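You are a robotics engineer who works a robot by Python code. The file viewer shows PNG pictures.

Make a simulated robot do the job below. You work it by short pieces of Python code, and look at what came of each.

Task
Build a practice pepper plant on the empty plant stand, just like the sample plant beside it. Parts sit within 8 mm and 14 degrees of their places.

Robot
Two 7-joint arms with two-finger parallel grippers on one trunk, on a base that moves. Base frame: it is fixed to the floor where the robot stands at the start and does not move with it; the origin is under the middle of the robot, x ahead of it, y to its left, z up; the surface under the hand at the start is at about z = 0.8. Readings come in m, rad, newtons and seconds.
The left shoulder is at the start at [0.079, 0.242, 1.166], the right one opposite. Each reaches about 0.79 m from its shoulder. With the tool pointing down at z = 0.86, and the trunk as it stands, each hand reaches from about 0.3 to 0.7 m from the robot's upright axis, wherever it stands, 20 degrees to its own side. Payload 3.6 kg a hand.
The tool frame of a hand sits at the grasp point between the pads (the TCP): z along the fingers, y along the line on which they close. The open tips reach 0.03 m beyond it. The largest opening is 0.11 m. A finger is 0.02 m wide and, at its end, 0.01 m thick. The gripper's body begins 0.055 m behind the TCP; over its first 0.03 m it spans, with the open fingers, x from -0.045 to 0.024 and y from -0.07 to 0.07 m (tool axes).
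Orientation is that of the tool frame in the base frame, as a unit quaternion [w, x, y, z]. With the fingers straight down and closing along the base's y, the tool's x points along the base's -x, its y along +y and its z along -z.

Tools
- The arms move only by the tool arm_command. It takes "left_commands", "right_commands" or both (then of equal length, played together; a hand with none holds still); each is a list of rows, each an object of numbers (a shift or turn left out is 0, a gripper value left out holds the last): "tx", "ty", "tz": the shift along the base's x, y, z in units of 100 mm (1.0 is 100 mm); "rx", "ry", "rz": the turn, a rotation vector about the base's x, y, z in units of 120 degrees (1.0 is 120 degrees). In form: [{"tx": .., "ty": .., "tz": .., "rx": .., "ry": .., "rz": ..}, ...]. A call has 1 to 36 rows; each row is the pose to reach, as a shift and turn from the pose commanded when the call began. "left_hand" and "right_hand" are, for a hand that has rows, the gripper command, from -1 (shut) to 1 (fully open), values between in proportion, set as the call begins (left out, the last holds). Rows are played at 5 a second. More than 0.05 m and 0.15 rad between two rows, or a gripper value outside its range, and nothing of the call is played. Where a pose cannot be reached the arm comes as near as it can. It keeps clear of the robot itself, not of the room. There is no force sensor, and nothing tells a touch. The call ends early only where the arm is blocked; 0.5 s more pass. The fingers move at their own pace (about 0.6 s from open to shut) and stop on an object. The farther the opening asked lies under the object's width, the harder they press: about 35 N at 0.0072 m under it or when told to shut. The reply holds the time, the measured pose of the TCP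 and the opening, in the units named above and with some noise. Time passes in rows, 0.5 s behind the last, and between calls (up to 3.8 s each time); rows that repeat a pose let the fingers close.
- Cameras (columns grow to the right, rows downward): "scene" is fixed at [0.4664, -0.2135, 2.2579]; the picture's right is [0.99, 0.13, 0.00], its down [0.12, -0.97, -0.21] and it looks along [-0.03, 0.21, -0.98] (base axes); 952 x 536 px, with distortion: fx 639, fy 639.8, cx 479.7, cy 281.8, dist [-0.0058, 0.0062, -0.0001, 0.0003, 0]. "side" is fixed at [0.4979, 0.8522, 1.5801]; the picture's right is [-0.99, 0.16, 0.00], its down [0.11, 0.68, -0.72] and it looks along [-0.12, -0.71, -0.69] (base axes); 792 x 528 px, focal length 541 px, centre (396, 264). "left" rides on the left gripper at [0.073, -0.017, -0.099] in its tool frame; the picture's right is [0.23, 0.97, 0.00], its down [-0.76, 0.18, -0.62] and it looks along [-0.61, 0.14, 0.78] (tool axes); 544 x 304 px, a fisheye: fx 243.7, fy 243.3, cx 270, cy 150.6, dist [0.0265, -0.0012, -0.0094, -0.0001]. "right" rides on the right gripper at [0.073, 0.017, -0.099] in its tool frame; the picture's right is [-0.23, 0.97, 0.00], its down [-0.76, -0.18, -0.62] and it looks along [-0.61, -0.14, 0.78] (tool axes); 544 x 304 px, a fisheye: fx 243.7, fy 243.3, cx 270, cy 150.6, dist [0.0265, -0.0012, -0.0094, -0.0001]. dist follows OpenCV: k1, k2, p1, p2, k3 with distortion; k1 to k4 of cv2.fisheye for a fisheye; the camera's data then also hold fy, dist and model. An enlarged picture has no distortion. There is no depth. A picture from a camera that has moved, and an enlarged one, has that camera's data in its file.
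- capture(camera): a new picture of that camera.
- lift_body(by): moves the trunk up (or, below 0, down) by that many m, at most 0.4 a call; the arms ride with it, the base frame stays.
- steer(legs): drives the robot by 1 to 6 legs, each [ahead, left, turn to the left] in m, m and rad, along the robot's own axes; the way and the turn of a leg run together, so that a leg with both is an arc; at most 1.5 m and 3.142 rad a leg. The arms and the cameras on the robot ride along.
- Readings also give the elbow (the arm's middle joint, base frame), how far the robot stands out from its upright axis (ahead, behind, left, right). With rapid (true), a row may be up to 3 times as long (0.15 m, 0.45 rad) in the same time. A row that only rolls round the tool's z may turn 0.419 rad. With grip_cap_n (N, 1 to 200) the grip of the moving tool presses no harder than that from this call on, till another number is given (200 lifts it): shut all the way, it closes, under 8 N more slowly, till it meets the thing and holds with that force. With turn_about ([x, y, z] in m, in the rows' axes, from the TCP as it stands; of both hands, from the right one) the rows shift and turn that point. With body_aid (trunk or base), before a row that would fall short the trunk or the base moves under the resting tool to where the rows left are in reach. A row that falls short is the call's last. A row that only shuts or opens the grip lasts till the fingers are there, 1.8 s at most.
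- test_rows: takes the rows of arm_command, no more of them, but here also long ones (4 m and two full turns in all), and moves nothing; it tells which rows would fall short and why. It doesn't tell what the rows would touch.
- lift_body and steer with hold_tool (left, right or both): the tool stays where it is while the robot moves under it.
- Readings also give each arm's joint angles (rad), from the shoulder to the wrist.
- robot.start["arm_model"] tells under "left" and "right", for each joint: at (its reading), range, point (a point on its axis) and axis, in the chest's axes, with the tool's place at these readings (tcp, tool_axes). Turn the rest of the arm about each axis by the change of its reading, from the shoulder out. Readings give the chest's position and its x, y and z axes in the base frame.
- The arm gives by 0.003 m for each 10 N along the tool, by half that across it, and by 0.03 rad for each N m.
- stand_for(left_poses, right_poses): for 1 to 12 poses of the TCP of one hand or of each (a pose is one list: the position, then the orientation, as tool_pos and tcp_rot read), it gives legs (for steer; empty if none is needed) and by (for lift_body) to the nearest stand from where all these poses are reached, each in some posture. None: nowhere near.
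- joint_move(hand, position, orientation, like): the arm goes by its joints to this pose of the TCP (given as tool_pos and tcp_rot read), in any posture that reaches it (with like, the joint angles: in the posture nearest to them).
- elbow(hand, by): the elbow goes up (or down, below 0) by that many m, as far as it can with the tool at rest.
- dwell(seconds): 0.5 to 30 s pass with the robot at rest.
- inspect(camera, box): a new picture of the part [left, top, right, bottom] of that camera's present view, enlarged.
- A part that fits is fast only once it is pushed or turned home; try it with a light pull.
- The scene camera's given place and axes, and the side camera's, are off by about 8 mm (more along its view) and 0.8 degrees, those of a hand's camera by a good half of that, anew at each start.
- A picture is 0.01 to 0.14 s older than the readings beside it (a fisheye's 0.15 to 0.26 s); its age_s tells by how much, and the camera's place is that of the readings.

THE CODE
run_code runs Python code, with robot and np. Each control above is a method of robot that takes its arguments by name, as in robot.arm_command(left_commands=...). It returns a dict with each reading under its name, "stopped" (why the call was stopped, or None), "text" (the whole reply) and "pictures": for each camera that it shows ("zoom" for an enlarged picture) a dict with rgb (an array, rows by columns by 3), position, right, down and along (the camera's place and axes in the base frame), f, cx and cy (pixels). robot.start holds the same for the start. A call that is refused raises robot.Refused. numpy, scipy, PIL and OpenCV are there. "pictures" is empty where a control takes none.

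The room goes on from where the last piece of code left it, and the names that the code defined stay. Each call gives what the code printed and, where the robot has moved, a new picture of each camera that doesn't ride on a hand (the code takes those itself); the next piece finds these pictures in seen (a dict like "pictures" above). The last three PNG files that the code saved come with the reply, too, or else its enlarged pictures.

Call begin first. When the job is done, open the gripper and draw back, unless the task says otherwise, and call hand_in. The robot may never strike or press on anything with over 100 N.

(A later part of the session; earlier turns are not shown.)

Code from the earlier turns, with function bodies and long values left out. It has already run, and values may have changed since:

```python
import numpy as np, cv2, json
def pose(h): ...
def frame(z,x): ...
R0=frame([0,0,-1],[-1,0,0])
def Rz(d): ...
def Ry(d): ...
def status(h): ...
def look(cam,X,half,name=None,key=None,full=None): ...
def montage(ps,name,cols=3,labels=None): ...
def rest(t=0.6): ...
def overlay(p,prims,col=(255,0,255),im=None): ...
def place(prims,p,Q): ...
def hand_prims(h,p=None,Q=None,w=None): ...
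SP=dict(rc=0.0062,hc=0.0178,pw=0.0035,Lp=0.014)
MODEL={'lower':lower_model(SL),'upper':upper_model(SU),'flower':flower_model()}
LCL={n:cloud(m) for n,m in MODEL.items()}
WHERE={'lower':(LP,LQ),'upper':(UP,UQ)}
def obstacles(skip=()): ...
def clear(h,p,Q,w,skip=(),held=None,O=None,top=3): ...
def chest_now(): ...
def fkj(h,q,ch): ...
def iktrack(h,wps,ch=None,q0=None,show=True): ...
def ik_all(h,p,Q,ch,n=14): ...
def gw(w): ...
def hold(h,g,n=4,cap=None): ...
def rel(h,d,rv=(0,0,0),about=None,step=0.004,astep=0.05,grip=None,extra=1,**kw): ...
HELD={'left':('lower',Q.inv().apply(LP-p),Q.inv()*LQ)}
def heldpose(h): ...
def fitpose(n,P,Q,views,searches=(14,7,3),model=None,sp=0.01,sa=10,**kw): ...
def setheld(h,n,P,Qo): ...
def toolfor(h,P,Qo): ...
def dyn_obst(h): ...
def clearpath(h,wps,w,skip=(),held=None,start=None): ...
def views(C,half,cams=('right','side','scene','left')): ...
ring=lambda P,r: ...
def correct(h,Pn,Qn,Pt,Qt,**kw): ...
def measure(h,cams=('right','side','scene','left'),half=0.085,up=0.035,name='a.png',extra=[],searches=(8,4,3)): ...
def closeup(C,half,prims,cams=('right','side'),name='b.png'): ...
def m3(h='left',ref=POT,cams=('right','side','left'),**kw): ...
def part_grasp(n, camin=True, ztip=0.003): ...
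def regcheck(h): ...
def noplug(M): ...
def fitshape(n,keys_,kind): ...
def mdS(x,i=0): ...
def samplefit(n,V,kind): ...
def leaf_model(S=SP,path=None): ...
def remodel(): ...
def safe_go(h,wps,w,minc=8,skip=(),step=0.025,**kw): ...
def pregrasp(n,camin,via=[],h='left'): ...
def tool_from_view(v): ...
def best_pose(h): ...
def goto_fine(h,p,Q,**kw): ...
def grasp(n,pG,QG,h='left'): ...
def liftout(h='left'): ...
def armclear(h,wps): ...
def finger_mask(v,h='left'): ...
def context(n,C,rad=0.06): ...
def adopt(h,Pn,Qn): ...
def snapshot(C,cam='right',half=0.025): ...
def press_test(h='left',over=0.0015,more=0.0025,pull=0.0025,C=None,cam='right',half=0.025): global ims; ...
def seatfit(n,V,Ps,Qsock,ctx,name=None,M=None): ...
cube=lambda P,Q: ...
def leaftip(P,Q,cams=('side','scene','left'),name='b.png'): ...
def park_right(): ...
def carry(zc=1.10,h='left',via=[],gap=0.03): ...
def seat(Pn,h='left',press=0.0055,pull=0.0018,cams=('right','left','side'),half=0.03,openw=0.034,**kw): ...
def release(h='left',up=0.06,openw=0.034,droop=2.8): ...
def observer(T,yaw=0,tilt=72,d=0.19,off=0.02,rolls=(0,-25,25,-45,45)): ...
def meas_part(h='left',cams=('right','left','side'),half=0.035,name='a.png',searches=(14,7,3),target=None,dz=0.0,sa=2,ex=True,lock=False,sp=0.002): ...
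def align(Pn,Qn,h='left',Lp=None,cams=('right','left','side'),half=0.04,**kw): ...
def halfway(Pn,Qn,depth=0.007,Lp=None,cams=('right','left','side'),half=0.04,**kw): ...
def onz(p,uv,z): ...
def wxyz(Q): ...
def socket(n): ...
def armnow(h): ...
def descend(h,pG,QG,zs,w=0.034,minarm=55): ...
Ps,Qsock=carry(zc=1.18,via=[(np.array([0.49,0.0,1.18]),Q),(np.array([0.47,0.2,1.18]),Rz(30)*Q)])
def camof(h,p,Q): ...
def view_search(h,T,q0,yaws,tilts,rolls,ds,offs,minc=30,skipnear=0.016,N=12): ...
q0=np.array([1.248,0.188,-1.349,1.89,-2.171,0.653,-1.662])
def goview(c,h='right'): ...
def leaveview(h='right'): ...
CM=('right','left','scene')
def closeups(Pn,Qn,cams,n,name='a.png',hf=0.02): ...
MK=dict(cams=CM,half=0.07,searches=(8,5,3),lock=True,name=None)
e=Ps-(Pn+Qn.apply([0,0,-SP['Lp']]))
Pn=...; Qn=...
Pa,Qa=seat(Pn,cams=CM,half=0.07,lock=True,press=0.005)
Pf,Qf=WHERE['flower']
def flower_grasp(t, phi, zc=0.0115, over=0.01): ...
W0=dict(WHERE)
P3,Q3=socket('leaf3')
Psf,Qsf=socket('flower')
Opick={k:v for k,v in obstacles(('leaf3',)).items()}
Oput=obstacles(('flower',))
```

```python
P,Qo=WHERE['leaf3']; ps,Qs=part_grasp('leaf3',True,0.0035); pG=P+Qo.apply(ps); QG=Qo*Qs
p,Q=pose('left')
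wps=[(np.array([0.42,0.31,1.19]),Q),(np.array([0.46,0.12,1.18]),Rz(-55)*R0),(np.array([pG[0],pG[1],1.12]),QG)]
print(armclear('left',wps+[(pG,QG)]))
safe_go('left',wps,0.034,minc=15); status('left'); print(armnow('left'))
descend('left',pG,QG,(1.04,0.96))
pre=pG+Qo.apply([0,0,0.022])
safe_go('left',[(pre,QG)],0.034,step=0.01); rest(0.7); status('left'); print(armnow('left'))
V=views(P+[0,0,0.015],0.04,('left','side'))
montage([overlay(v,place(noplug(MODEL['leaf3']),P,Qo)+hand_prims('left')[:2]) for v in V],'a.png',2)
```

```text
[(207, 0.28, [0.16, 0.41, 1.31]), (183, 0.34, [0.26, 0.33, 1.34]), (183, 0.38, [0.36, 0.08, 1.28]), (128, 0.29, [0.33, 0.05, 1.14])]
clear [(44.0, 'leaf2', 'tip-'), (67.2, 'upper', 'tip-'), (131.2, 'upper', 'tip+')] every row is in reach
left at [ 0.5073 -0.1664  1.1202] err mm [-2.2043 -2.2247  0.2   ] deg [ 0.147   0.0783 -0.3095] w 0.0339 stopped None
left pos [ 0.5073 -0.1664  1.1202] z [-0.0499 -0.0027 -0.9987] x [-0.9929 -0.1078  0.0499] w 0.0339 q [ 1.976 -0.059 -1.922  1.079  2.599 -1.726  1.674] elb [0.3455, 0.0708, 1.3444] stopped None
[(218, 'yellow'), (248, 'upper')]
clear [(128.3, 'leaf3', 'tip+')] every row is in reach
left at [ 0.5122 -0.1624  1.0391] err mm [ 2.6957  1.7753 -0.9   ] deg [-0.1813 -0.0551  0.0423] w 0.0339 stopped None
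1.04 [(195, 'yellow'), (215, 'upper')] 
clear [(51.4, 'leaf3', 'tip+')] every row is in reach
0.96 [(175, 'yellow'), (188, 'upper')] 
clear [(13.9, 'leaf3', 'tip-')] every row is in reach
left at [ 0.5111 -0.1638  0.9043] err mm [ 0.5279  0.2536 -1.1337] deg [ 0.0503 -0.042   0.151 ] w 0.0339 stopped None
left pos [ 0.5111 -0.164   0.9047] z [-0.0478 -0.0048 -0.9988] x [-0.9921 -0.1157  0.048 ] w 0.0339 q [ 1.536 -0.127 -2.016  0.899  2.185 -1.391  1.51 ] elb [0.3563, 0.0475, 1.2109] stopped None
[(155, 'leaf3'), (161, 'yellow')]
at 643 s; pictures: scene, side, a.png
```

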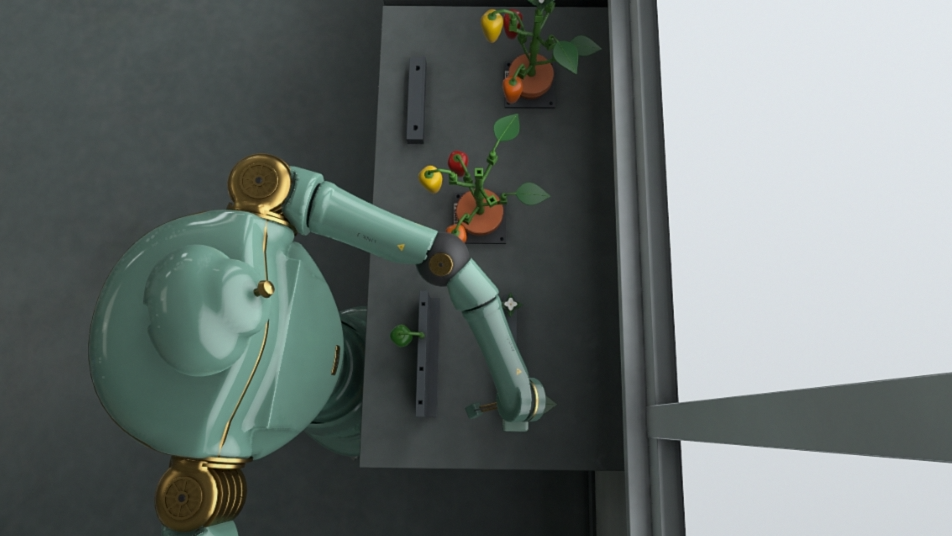

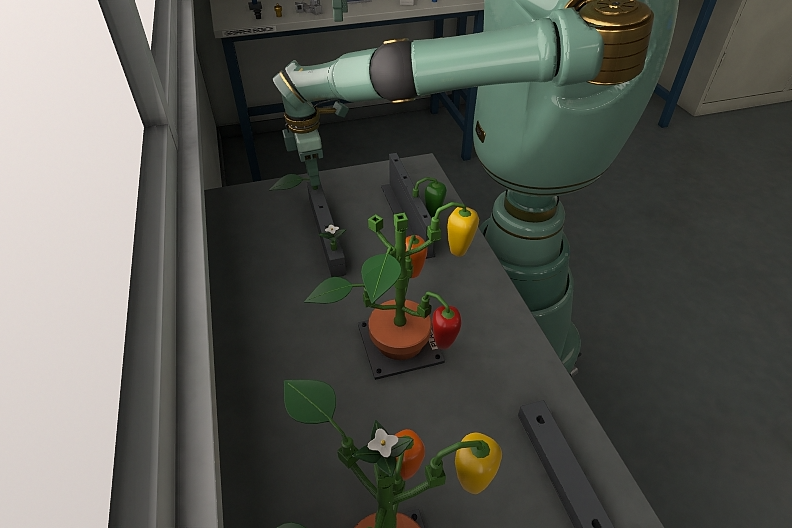

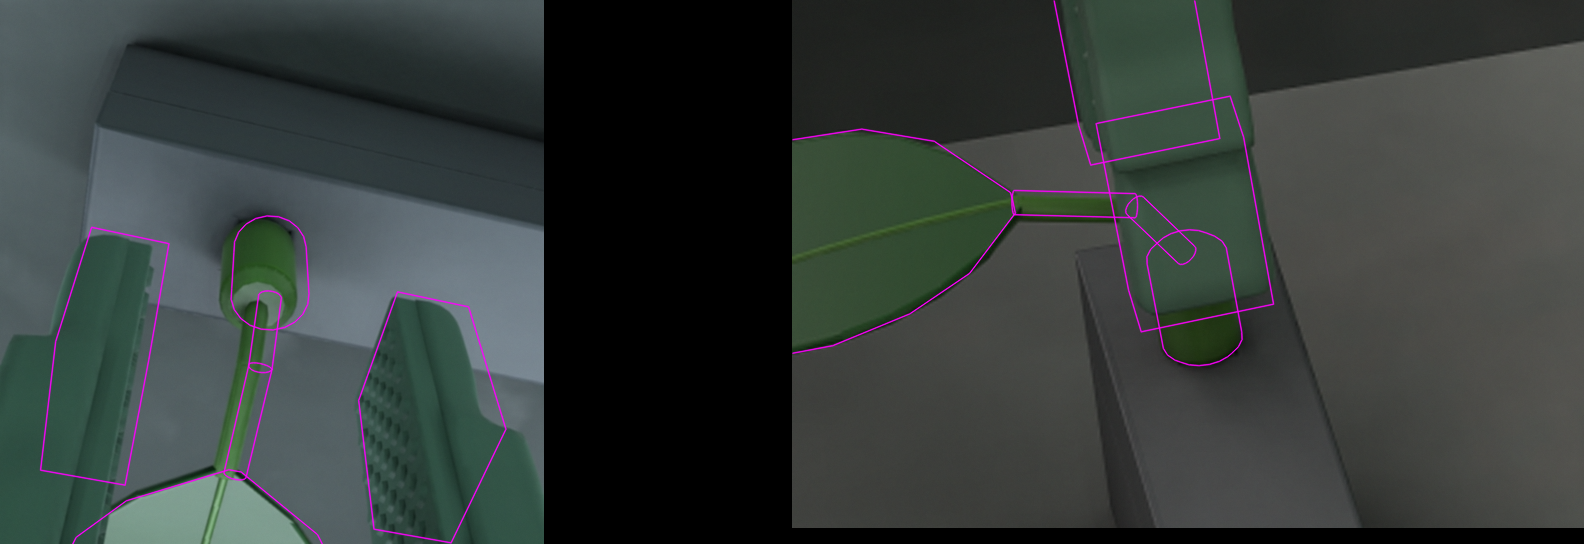

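```python
dy=np.array([0,-0.001,0]); WHERE['leaf3']=(P+dy,Qo); pG=pG+dy
grasp('leaf3',pG,QG); print(armnow('left'))
w=robot.dwell(seconds=0.5)['left_gripper_width']; print(w)
if 0.009<w<0.0135: liftout(); rel('left',[0,0,0.08],step=0.012); status('left'); print(armnow('left'))
```

```text
left moved mm [  0.1  -1.  -21.5] of [ -1.6  -0.2 -21.4] turn [0. 0. 0.] at [ 0.5112 -0.165   0.8832] w 0.0339 None
tool err mm [0.5 0.3 0.3]
left width 0.0116 pos [0.5111, -0.1646, 0.8833] None
left width 0.0109 pos [0.511, -0.1645, 0.8833] None
[(131, 'leaf3'), (159, 'yellow')]
0.0109
left moved mm [ 0.8  1.  25.8] of [ 1.2  0.1 24. ] turn [ 0.  -0.1  0.1] at [ 0.5117 -0.1635  0.909 ] w 0.0109 None
left moved mm [ 0.6 -0.6 40.2] of [ 0.  0. 40.] turn [0. 0. 0.] at [ 0.5123 -0.1641  0.9492] w 0.0109 None
left moved mm [-1.2  0.9 78.9] of [ 0.  0. 80.] turn [0. 0. 0.] at [ 0.5111 -0.1632  1.0281] w 0.0109 None
left pos [ 0.5111 -0.1632  1.0281] z [-0.0499 -0.0029 -0.9987] x [-0.992  -0.1158  0.0499] w 0.0109 q [ 1.798 -0.058 -1.955  1.082  2.396 -1.569  1.637] elb [0.3603, 0.0699, 1.289] stopped None
[(190, 'yellow'), (209, 'upper')]
at 654 s; pictures: scene, side, a.png
```

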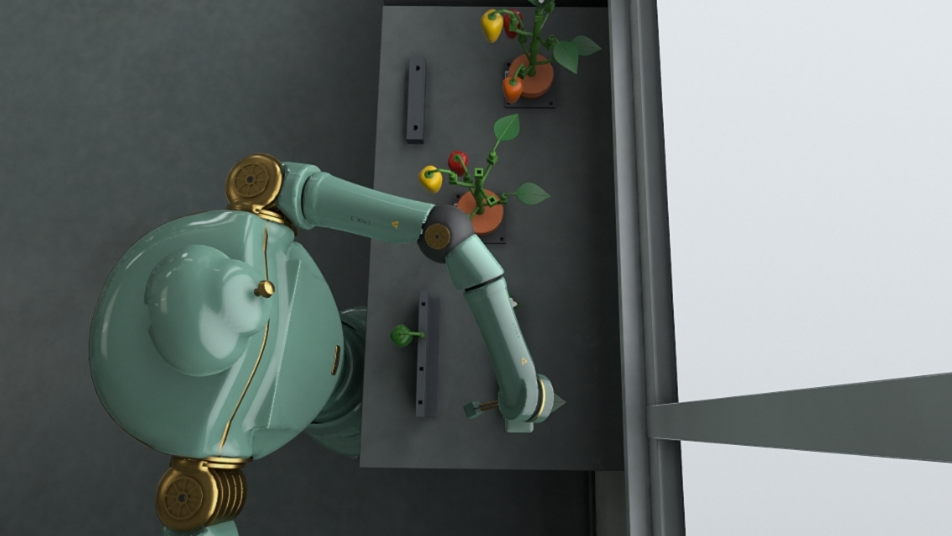

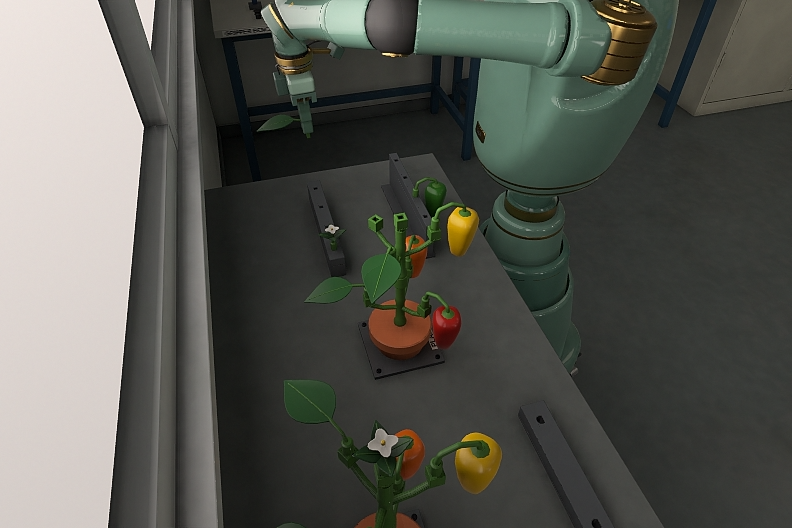

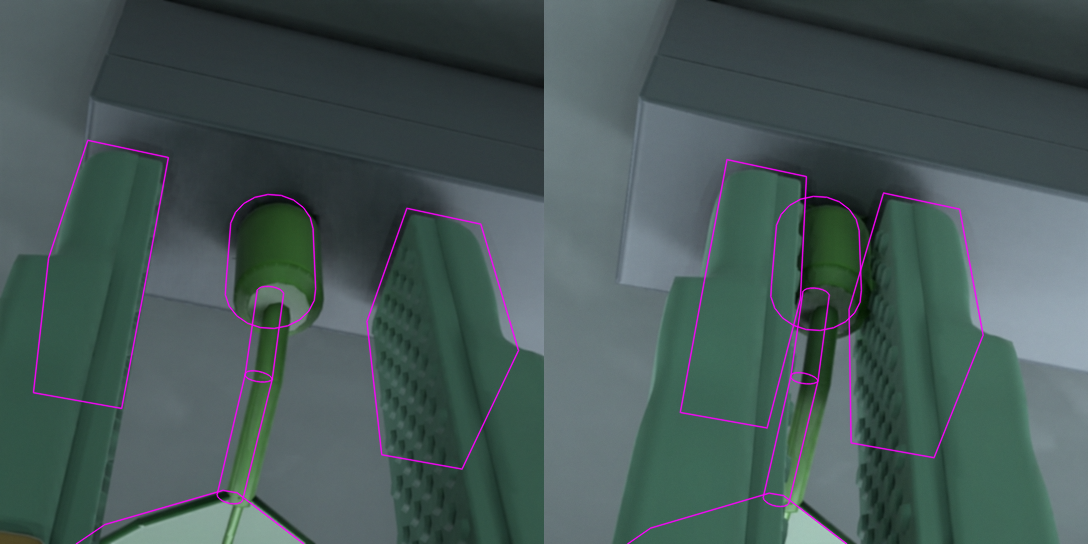

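```python
n,t,R_=HELD['left']; print(t*1000); HELD['left']=(n,np.array([t[0],0.0,t[2]]),R_)
p,Q=pose('left')
Ps,Qsock=carry(zc=1.17,via=[(np.array([0.49,-0.05,1.17]),Q),(np.array([0.46,0.10,1.17]),Rz(-35)*Q)]); print(armnow('left')); rest(0.7)
WHERE['tmp']=heldpose('left'); LCL['tmp']=LCL['leaf3'][LCL['leaf3'][:,0]>0.015]
cand=view_search('right',Ps+[0,0,0.005],q0,(-30,-15,0),(65,78),(-30,0,30),(0.18,0.22),(-0.02,0.02))
WHERE.pop('tmp')
for c in sorted(cand,key=lambda c:c['az'])[:14]: print({k:v for k,v in c.items() if k not in 'pQ'})
```

```text
[ 0.6614 -0.15   33.8126]
clear [(141.3, 'lrack', 'HELD'), (224.1, 'other', 'rail'), (126.2, 'upper', 'HELD'), (49.7, 'upper', 'HELD'), (15.7, 'upper', 'HELD')] every row is in reach
left at [0.4198 0.2178 1.1219] err mm [-0.5342 -0.5122  1.0654] deg [-0.1257  0.2853 -0.3339] w 0.0109 stopped None
left pos [0.4198 0.2178 1.1219] z [ 0.0017 -0.0098 -1.    ] x [-0.5899  0.8074 -0.009 ] w 0.0109 q [ 1.831  1.199 -1.602  1.95   2.361 -2.037  0.497] elb [0.189, 0.3971, 1.2786] stopped None
[(144, 'yellow'), (154, 'upper')]
{'yaw': -15, 'tilt': 65, 'roll': 0, 'd': 0.18, 'off': -0.02, 'az': 54, 'el': 27, 'L': np.float64(0.295), 'occ': 16, 'm': np.float64(0.16), 'cl': 38.4}
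{'yaw': -15, 'tilt': 65, 'roll': -30, 'd': 0.18, 'off': -0.02, 'az': 57, 'el': 18, 'L': np.float64(0.295), 'occ': 15, 'm': np.float64(0.15), 'cl': 47.2}
{'yaw': -15, 'tilt': 65, 'roll': 0, 'd': 0.22, 'off': -0.02, 'az': 57, 'el': 27, 'L': np.float64(0.333), 'occ': 16, 'm': np.float64(0.19), 'cl': 75.0}
{'yaw': -15, 'tilt': 65, 'roll': 30, 'd': 0.18, 'off': -0.02, 'az': 57, 'el': 36, 'L': np.float64(0.295), 'occ': 16, 'm': np.float64(0.19), 'cl': 46.3}
{'yaw': -15, 'tilt': 65, 'roll': -30, 'd': 0.22, 'off': -0.02, 'az': 59, 'el': 19, 'L': np.float64(0.333), 'occ': 15, 'm': np.float64(0.18), 'cl': 82.0}
{'yaw': -15, 'tilt': 65, 'roll': 30, 'd': 0.22, 'off': -0.02, 'az': 60, 'el': 35, 'L': np.float64(0.333), 'occ': 16, 'm': np.float64(0.22), 'cl': 78.4}
{'yaw': 0, 'tilt': 65, 'roll': 0, 'd': 0.18, 'off': -0.02, 'az': 69, 'el': 27, 'L': np.float64(0.295), 'occ': 15, 'm': np.float64(0.6), 'cl': 48.8}
{'yaw': 0, 'tilt': 78, 'roll': 0, 'd': 0.18, 'off': -0.02, 'az': 71, 'el': 15, 'L': np.float64(0.295), 'occ': 14, 'm': np.float64(0.67), 'cl': 75.8}
{'yaw': 0, 'tilt': 65, 'roll': -30, 'd': 0.18, 'off': -0.02, 'az': 72, 'el': 18, 'L': np.float64(0.295), 'occ': 14, 'm': np.float64(0.62), 'cl': 53.2}
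{'yaw': 0, 'tilt': 65, 'roll': 0, 'd': 0.22, 'off': -0.02, 'az': 72, 'el': 27, 'L': np.float64(0.333), 'occ': 15, 'm': np.float64(0.67), 'cl': 84.0}
{'yaw': 0, 'tilt': 65, 'roll': 30, 'd': 0.18, 'off': -0.02, 'az': 72, 'el': 36, 'L': np.float64(0.295), 'occ': 16, 'm': np.float64(0.57), 'cl': 52.5}
{'yaw': 0, 'tilt': 78, 'roll': -30, 'd': 0.18, 'off': -0.02, 'az': 72, 'el': 5, 'L': np.float64(0.295), 'occ': 13, 'm': np.float64(0.26), 'cl': 82.0}
{'yaw': 0, 'tilt': 78, 'roll': 0, 'd': 0.22, 'off': -0.02, 'az': 73, 'el': 14, 'L': np.float64(0.333), 'occ': 14, 'm': np.float64(0.67), 'cl': 112.5}
{'yaw': 0, 'tilt': 65, 'roll': -30, 'd': 0.22, 'off': -0.02, 'az': 74, 'el': 19, 'L': np.float64(0.333), 'occ': 15, 'm': np.float64(0.62), 'cl': 89.4}
at 661 s; pictures: scene, side
```

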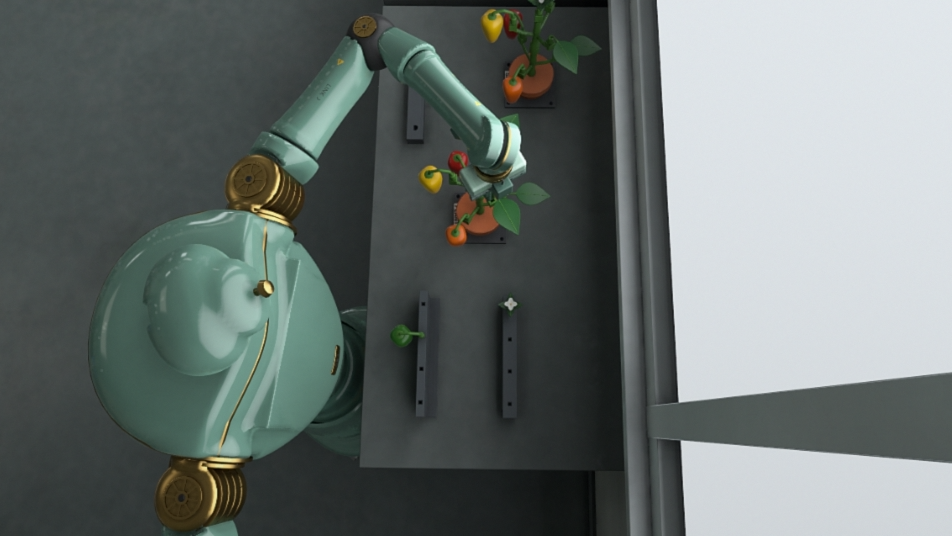

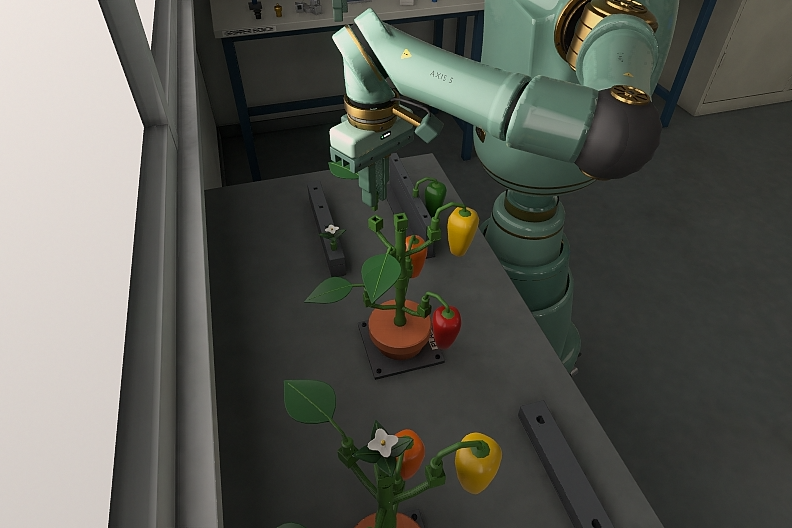

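```python
c=[c for c in cand if (c['yaw'],c['tilt'],c['roll'],c['d'],c['off'])==(0,78,0,0.22,-0.02)][0]
goview(c)
context.__defaults__=(0.07,)
CM=('right','left','side')
Pn,Qn=meas_part(cams=CM,half=0.055,sa=0.5,searches=(10,5,3),sp=0.001)
```

```text
q [ 1.57  1.07 -1.29  1.99 -1.51  1.43 -2.67] err 0.0 margin 0.33 elbow [ 0.23 -0.63  1.25]
   q [ 1.39  0.73 -1.16  1.88 -1.46  1.08 -2.46] err 0.0 margin 0.55 elbow [ 0.3  -0.56  1.2 ]
   q [ 1.15  0.54 -1.2   1.98 -1.57  0.6  -2.24] err 0.0 margin 0.53 elbow [ 0.3  -0.51  1.13]
   q [ 1.15  0.38 -1.33  1.84 -1.63  0.48 -2.21] err 0.0 margin 0.67 elbow [ 0.32 -0.46  1.12]
[(413, 0.33, [0.23, -0.63, 1.25]), (351, 0.55, [0.3, -0.56, 1.2]), (243, 0.53, [0.3, -0.51, 1.13]), (197, 0.67, [0.32, -0.46, 1.12])]
clear [(248.2, 'prack', 'tip-'), (232.4, 'prack', 'tip-'), (170.4, 'other', 'tip+'), (112.5, 'other', 'tip+')] every row is in reach
right at [0.4023 0.0017 1.1057] err mm [ 2.1306 -1.6936 -2.0576] deg [-0.1792 -0.4666  0.212 ] w 0.1099 stopped None
right pos [0.4024 0.0018 1.1058] z [-0.0019  0.9775 -0.211 ] x [-1.     -0.0037 -0.0081] w 0.1099 q [ 1.147  0.382 -1.326  1.841 -1.635  0.487 -2.224] elb [0.3166, -0.4597, 1.1139] stopped None
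fit: [(264, 0.47), (149, 0.42), (281, 0.43)] shifts mm []
  seat off (socket axes) mm [ 1.82  0.11 29.18] tip [ 1.62  0.03 14.88] deg [-0.33  0.8  -0.2 ] | vs hand [ 0.5  0.4 -0.6] shifts [-1.1  0.2  0.5  0.6 -1.8  0.8 -0.2 -0.1 -0.4]
at 666 s; pictures: scene, side, a.png
```

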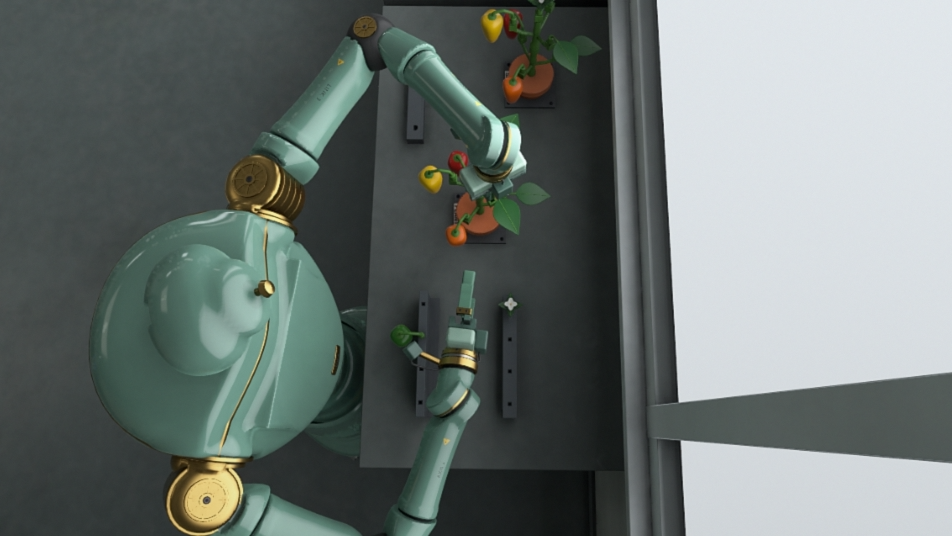

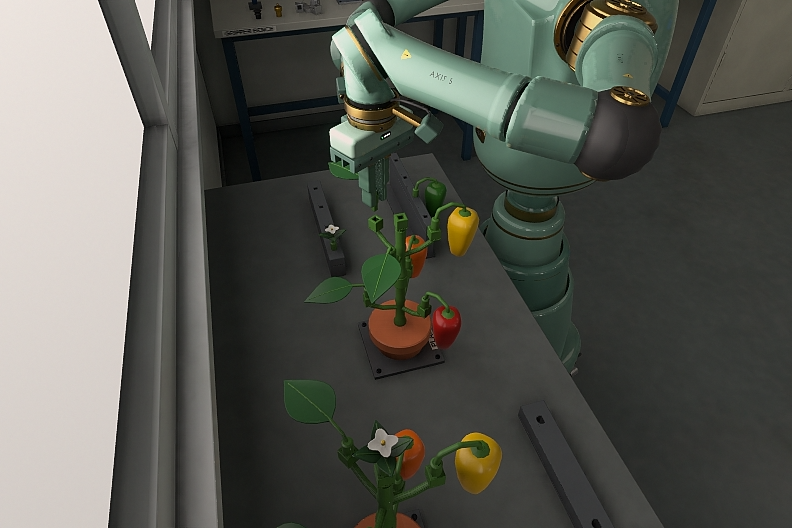

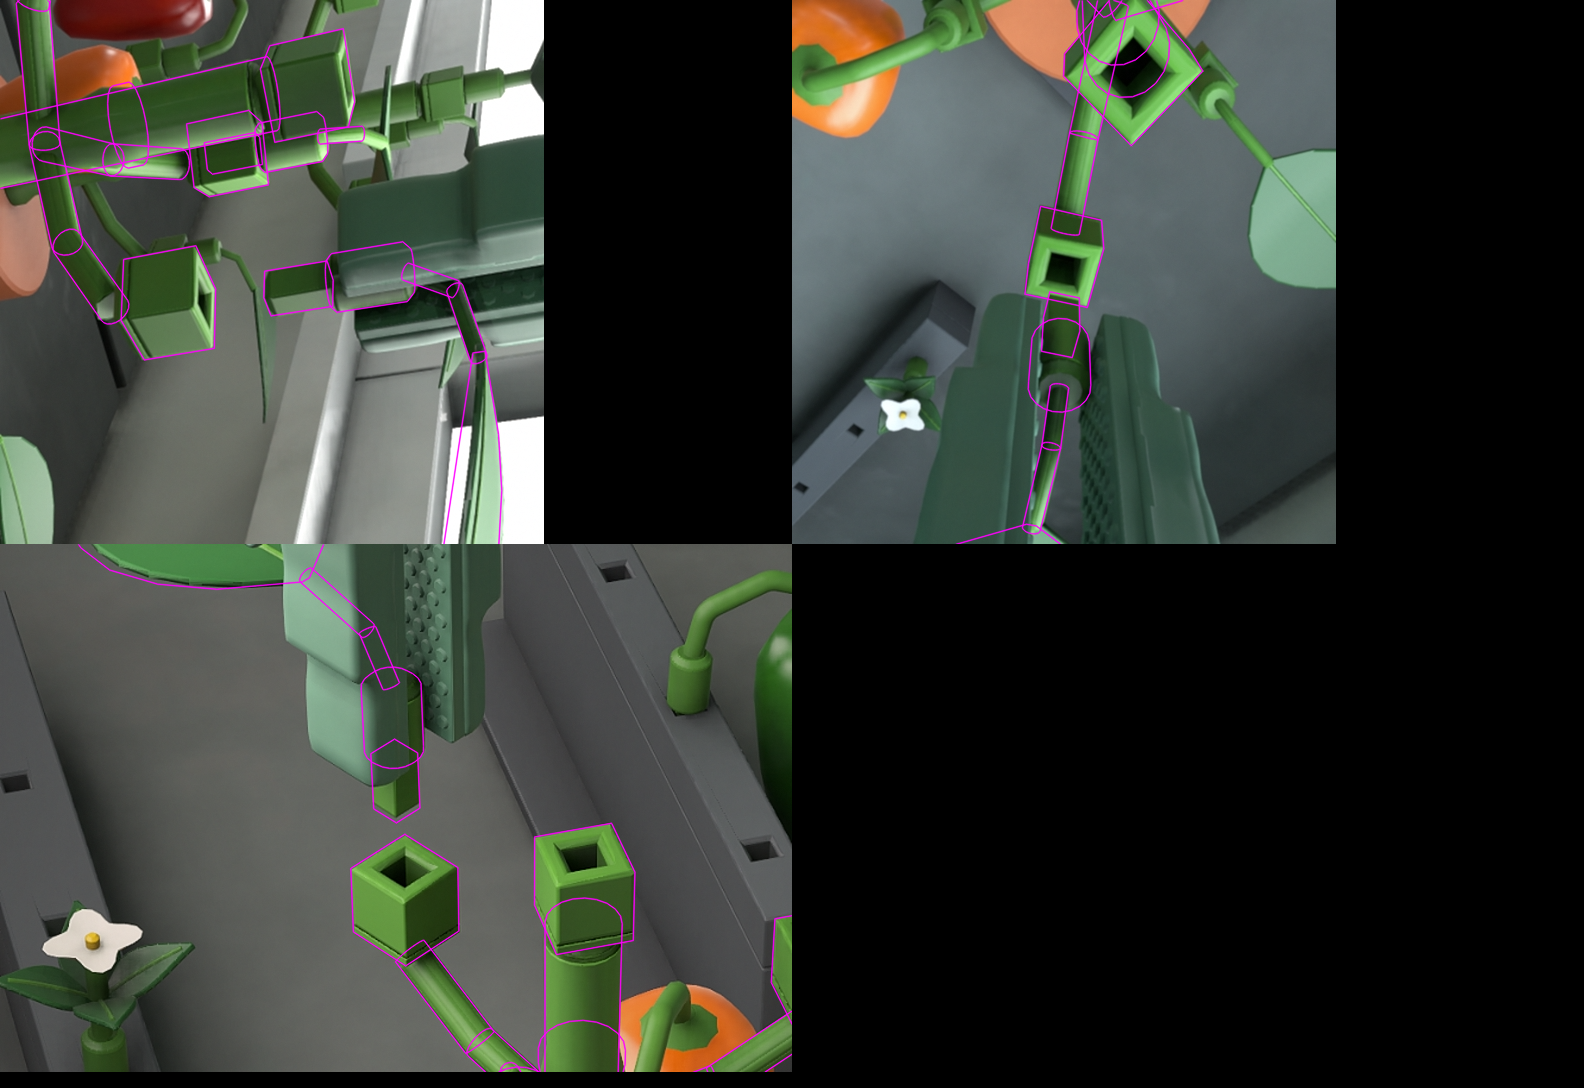

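```python
Pn,Qn,e=align(Pn,Qn,cams=CM,half=0.05,name=None); print(e*1000)
closeups(Pn,Qn,CM,'leaf3')
```

```text
in hand mm [-1.1  0.  33.7]
left moved mm [ -0.1   1.2 -12.5] of [ -1.5   1.6 -11.4] turn [-0.4 -0.5  0. ] at [0.4199 0.2193 1.1091] w 0.0109 None
fit: [(256, 0.55), (138, 0.67), (252, 0.48)] shifts mm []
  seat off (socket axes) mm [ 0.47 -0.14 17.6 ] tip [ 0.4  -0.19  3.3 ] deg [-0.21  0.28 -0.31] | vs hand [-0.2  0.1 -0.1] shifts [-1.3 -0.4  0.7  0.2 -0.1  0.1 -0.2  0.  -0.3]
[-0.0621  0.4216 -3.301 ]
at 668 s; pictures: scene, side, a.png
```

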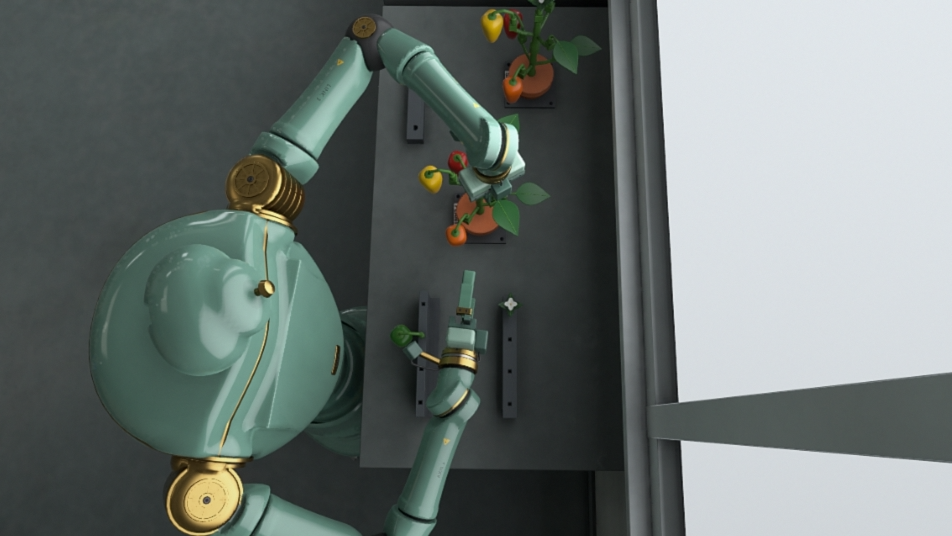

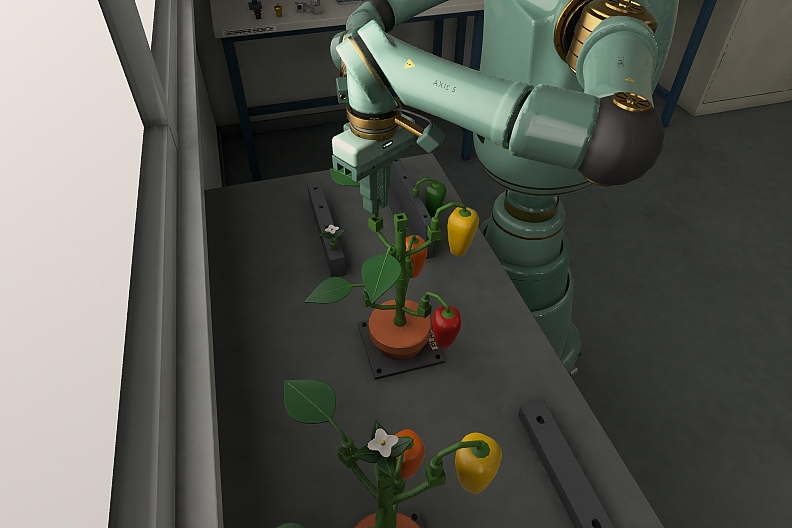

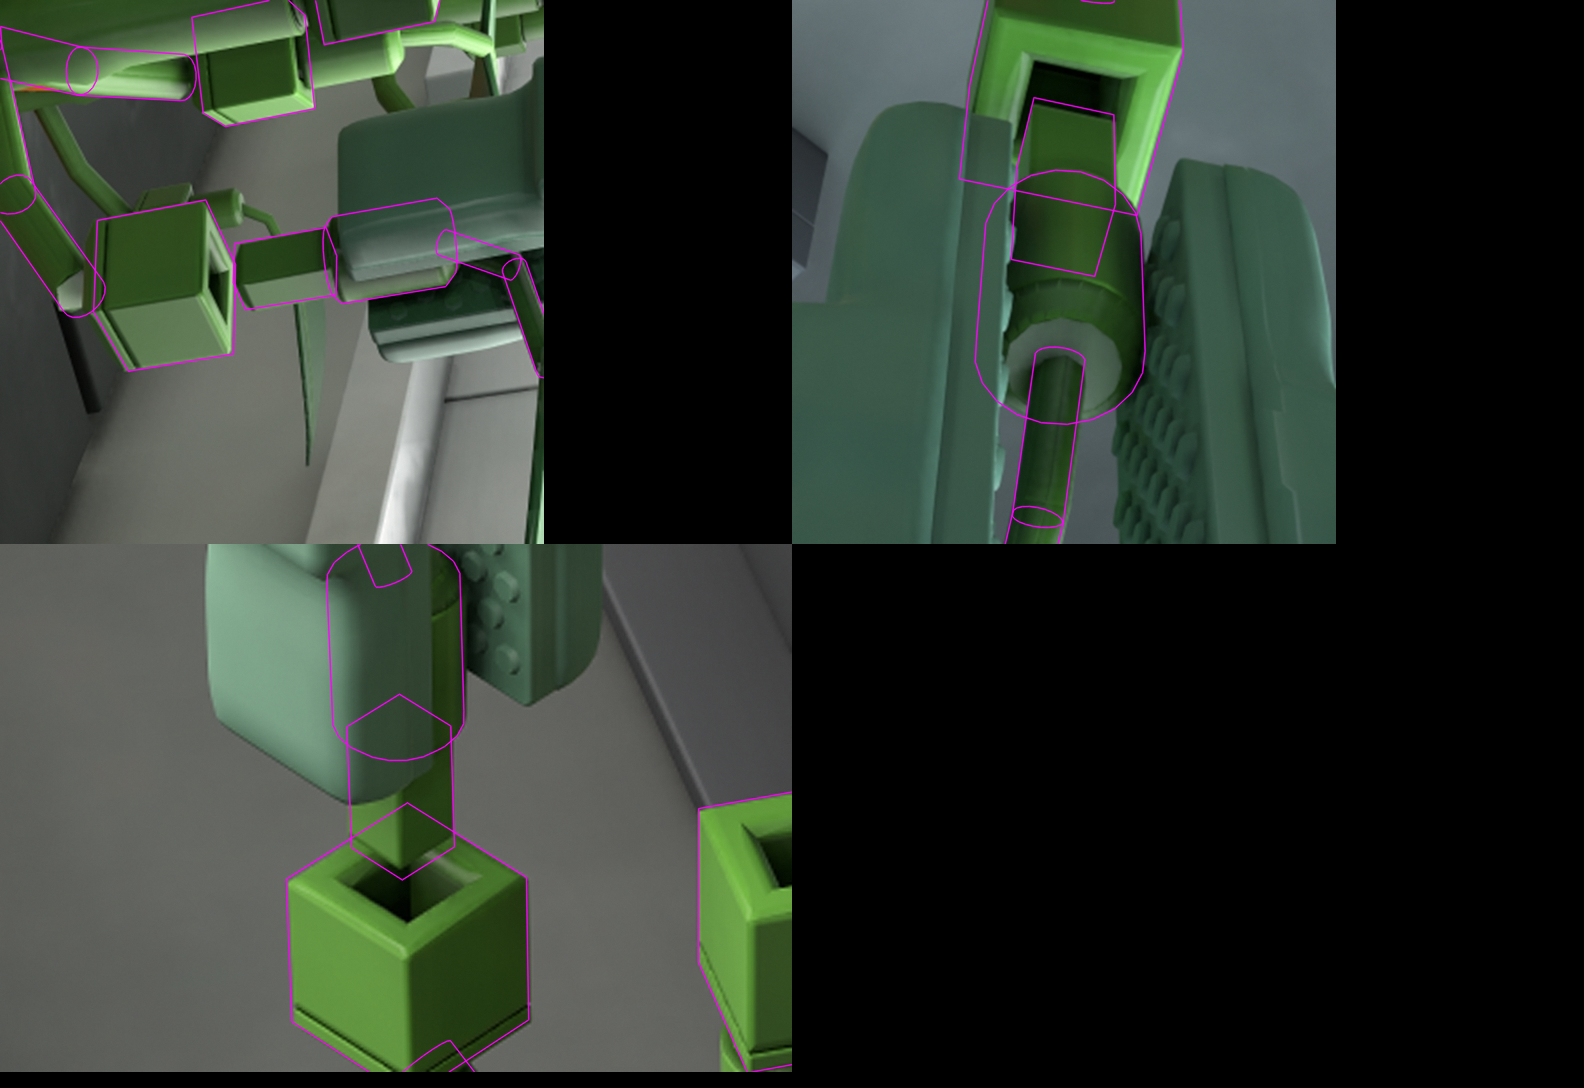

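```python
rel('left',[e[0]*0.7,e[1]*0.9,e[2]-0.007],step=0.0015); rest(0.7)
Pn,Qn=meas_part(cams=CM,half=0.05,searches=(8,5,3),lock=True,name=None)
e=Ps-Pn; print(e*1000)
if np.hypot(*e[:2])<0.0008 and abs(e[2]+0.0073)<0.0015:
    Pa,Qa=seat(Pn,cams=CM,half=0.05,lock=True,press=0.005)
    print('seat dz mm',(Pa[2]-Ps[2])*1000)
    if abs(Pa[2]-Ps[2])<0.0015:
        release()
        montage([look(c,Ps+[0,0,0.008],0.025) for c in ('right','side')],'b.png',2)
```

```text
left moved mm [-0.2  0.  -9.5] of [ -0.    0.4 -10.3] turn [0. 0. 0.] at [0.4197 0.2192 1.0996] w 0.0109 None
fit: [(237, 0.41), (71, 0.47), (256, 0.47)] shifts mm []
  seat off (socket axes) mm [4.97 0.05 8.6 ] tip [ 4.92 -0.01 -5.7 ] deg [-0.24  0.21 -0.13] | vs hand [ 0.9 -2.8 -0. ] shifts [-1.3 -0.4  0.7 -0.9  2.8  0.  -0.1  0.1 -0.3]
[-2.9462  3.9384 -8.632 ]
at 670 s; pictures: scene, side, 1701_zoom.png, 1703_zoom.png, 1705_zoom.png
```

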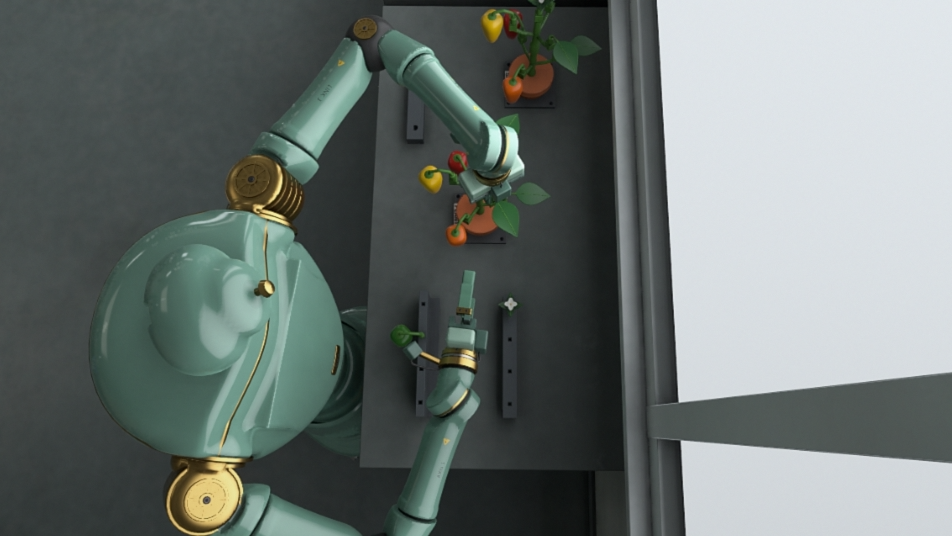

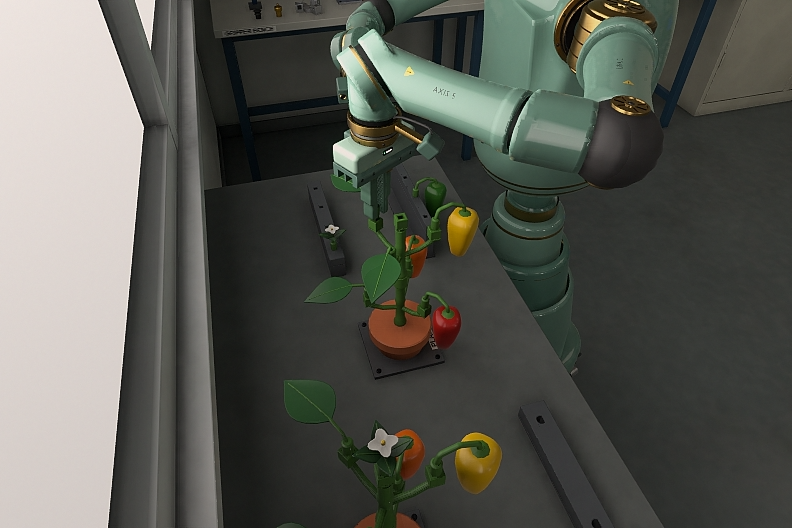

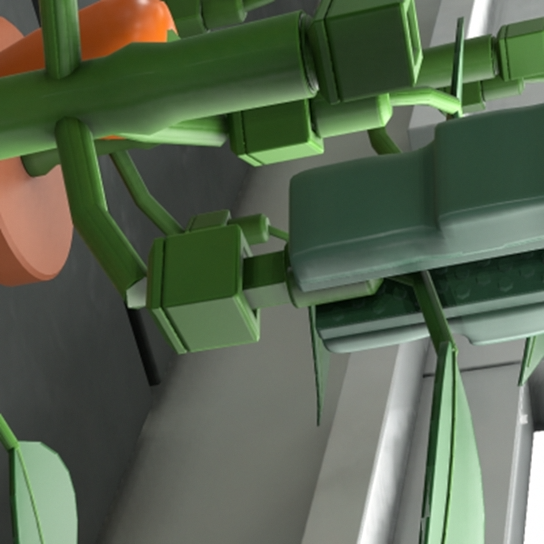

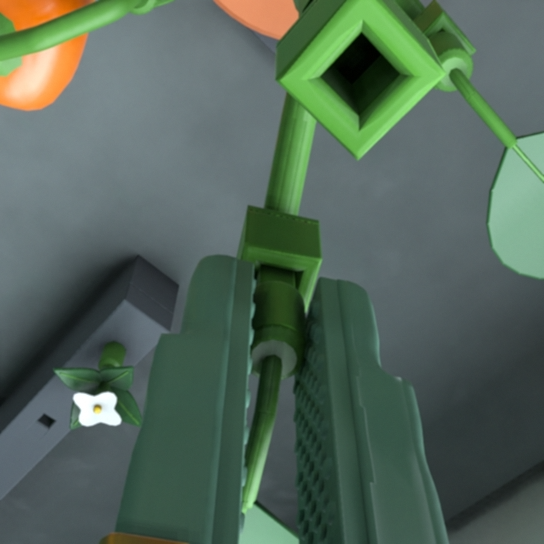

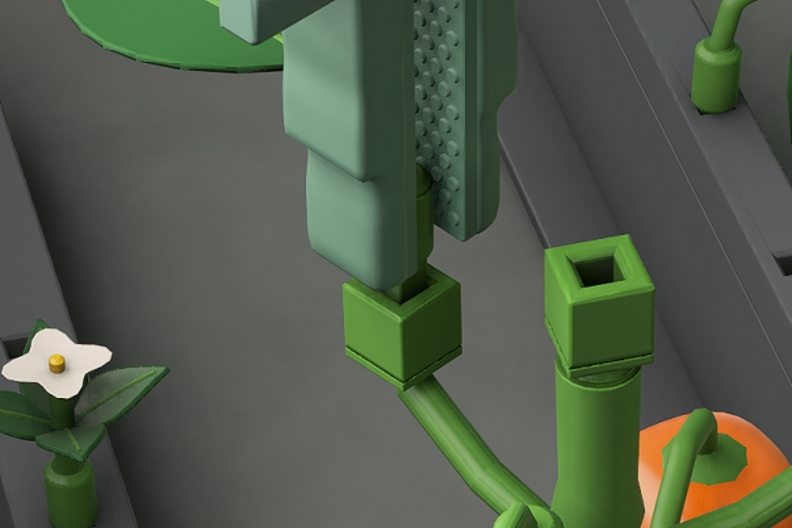

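```python
rest(0.5)
Pn,Qn=meas_part(cams=CM,half=0.05,searches=(20,10,5,3),lock=True)
```

```text
fit: [(231, 0.51), (132, 0.45), (264, 0.48)] shifts mm []
  seat off (socket axes) mm [-0.01 -0.14  7.38] tip [-0.06 -0.2  -6.92] deg [-0.23  0.21 -0.13] | vs hand [-2.2  1.  -1.3] shifts [-1.3 -0.3  0.6  2.2 -1.   1.3 -0.1  0.  -0.3]
at 671 s; pictures: scene, side, a.png
```

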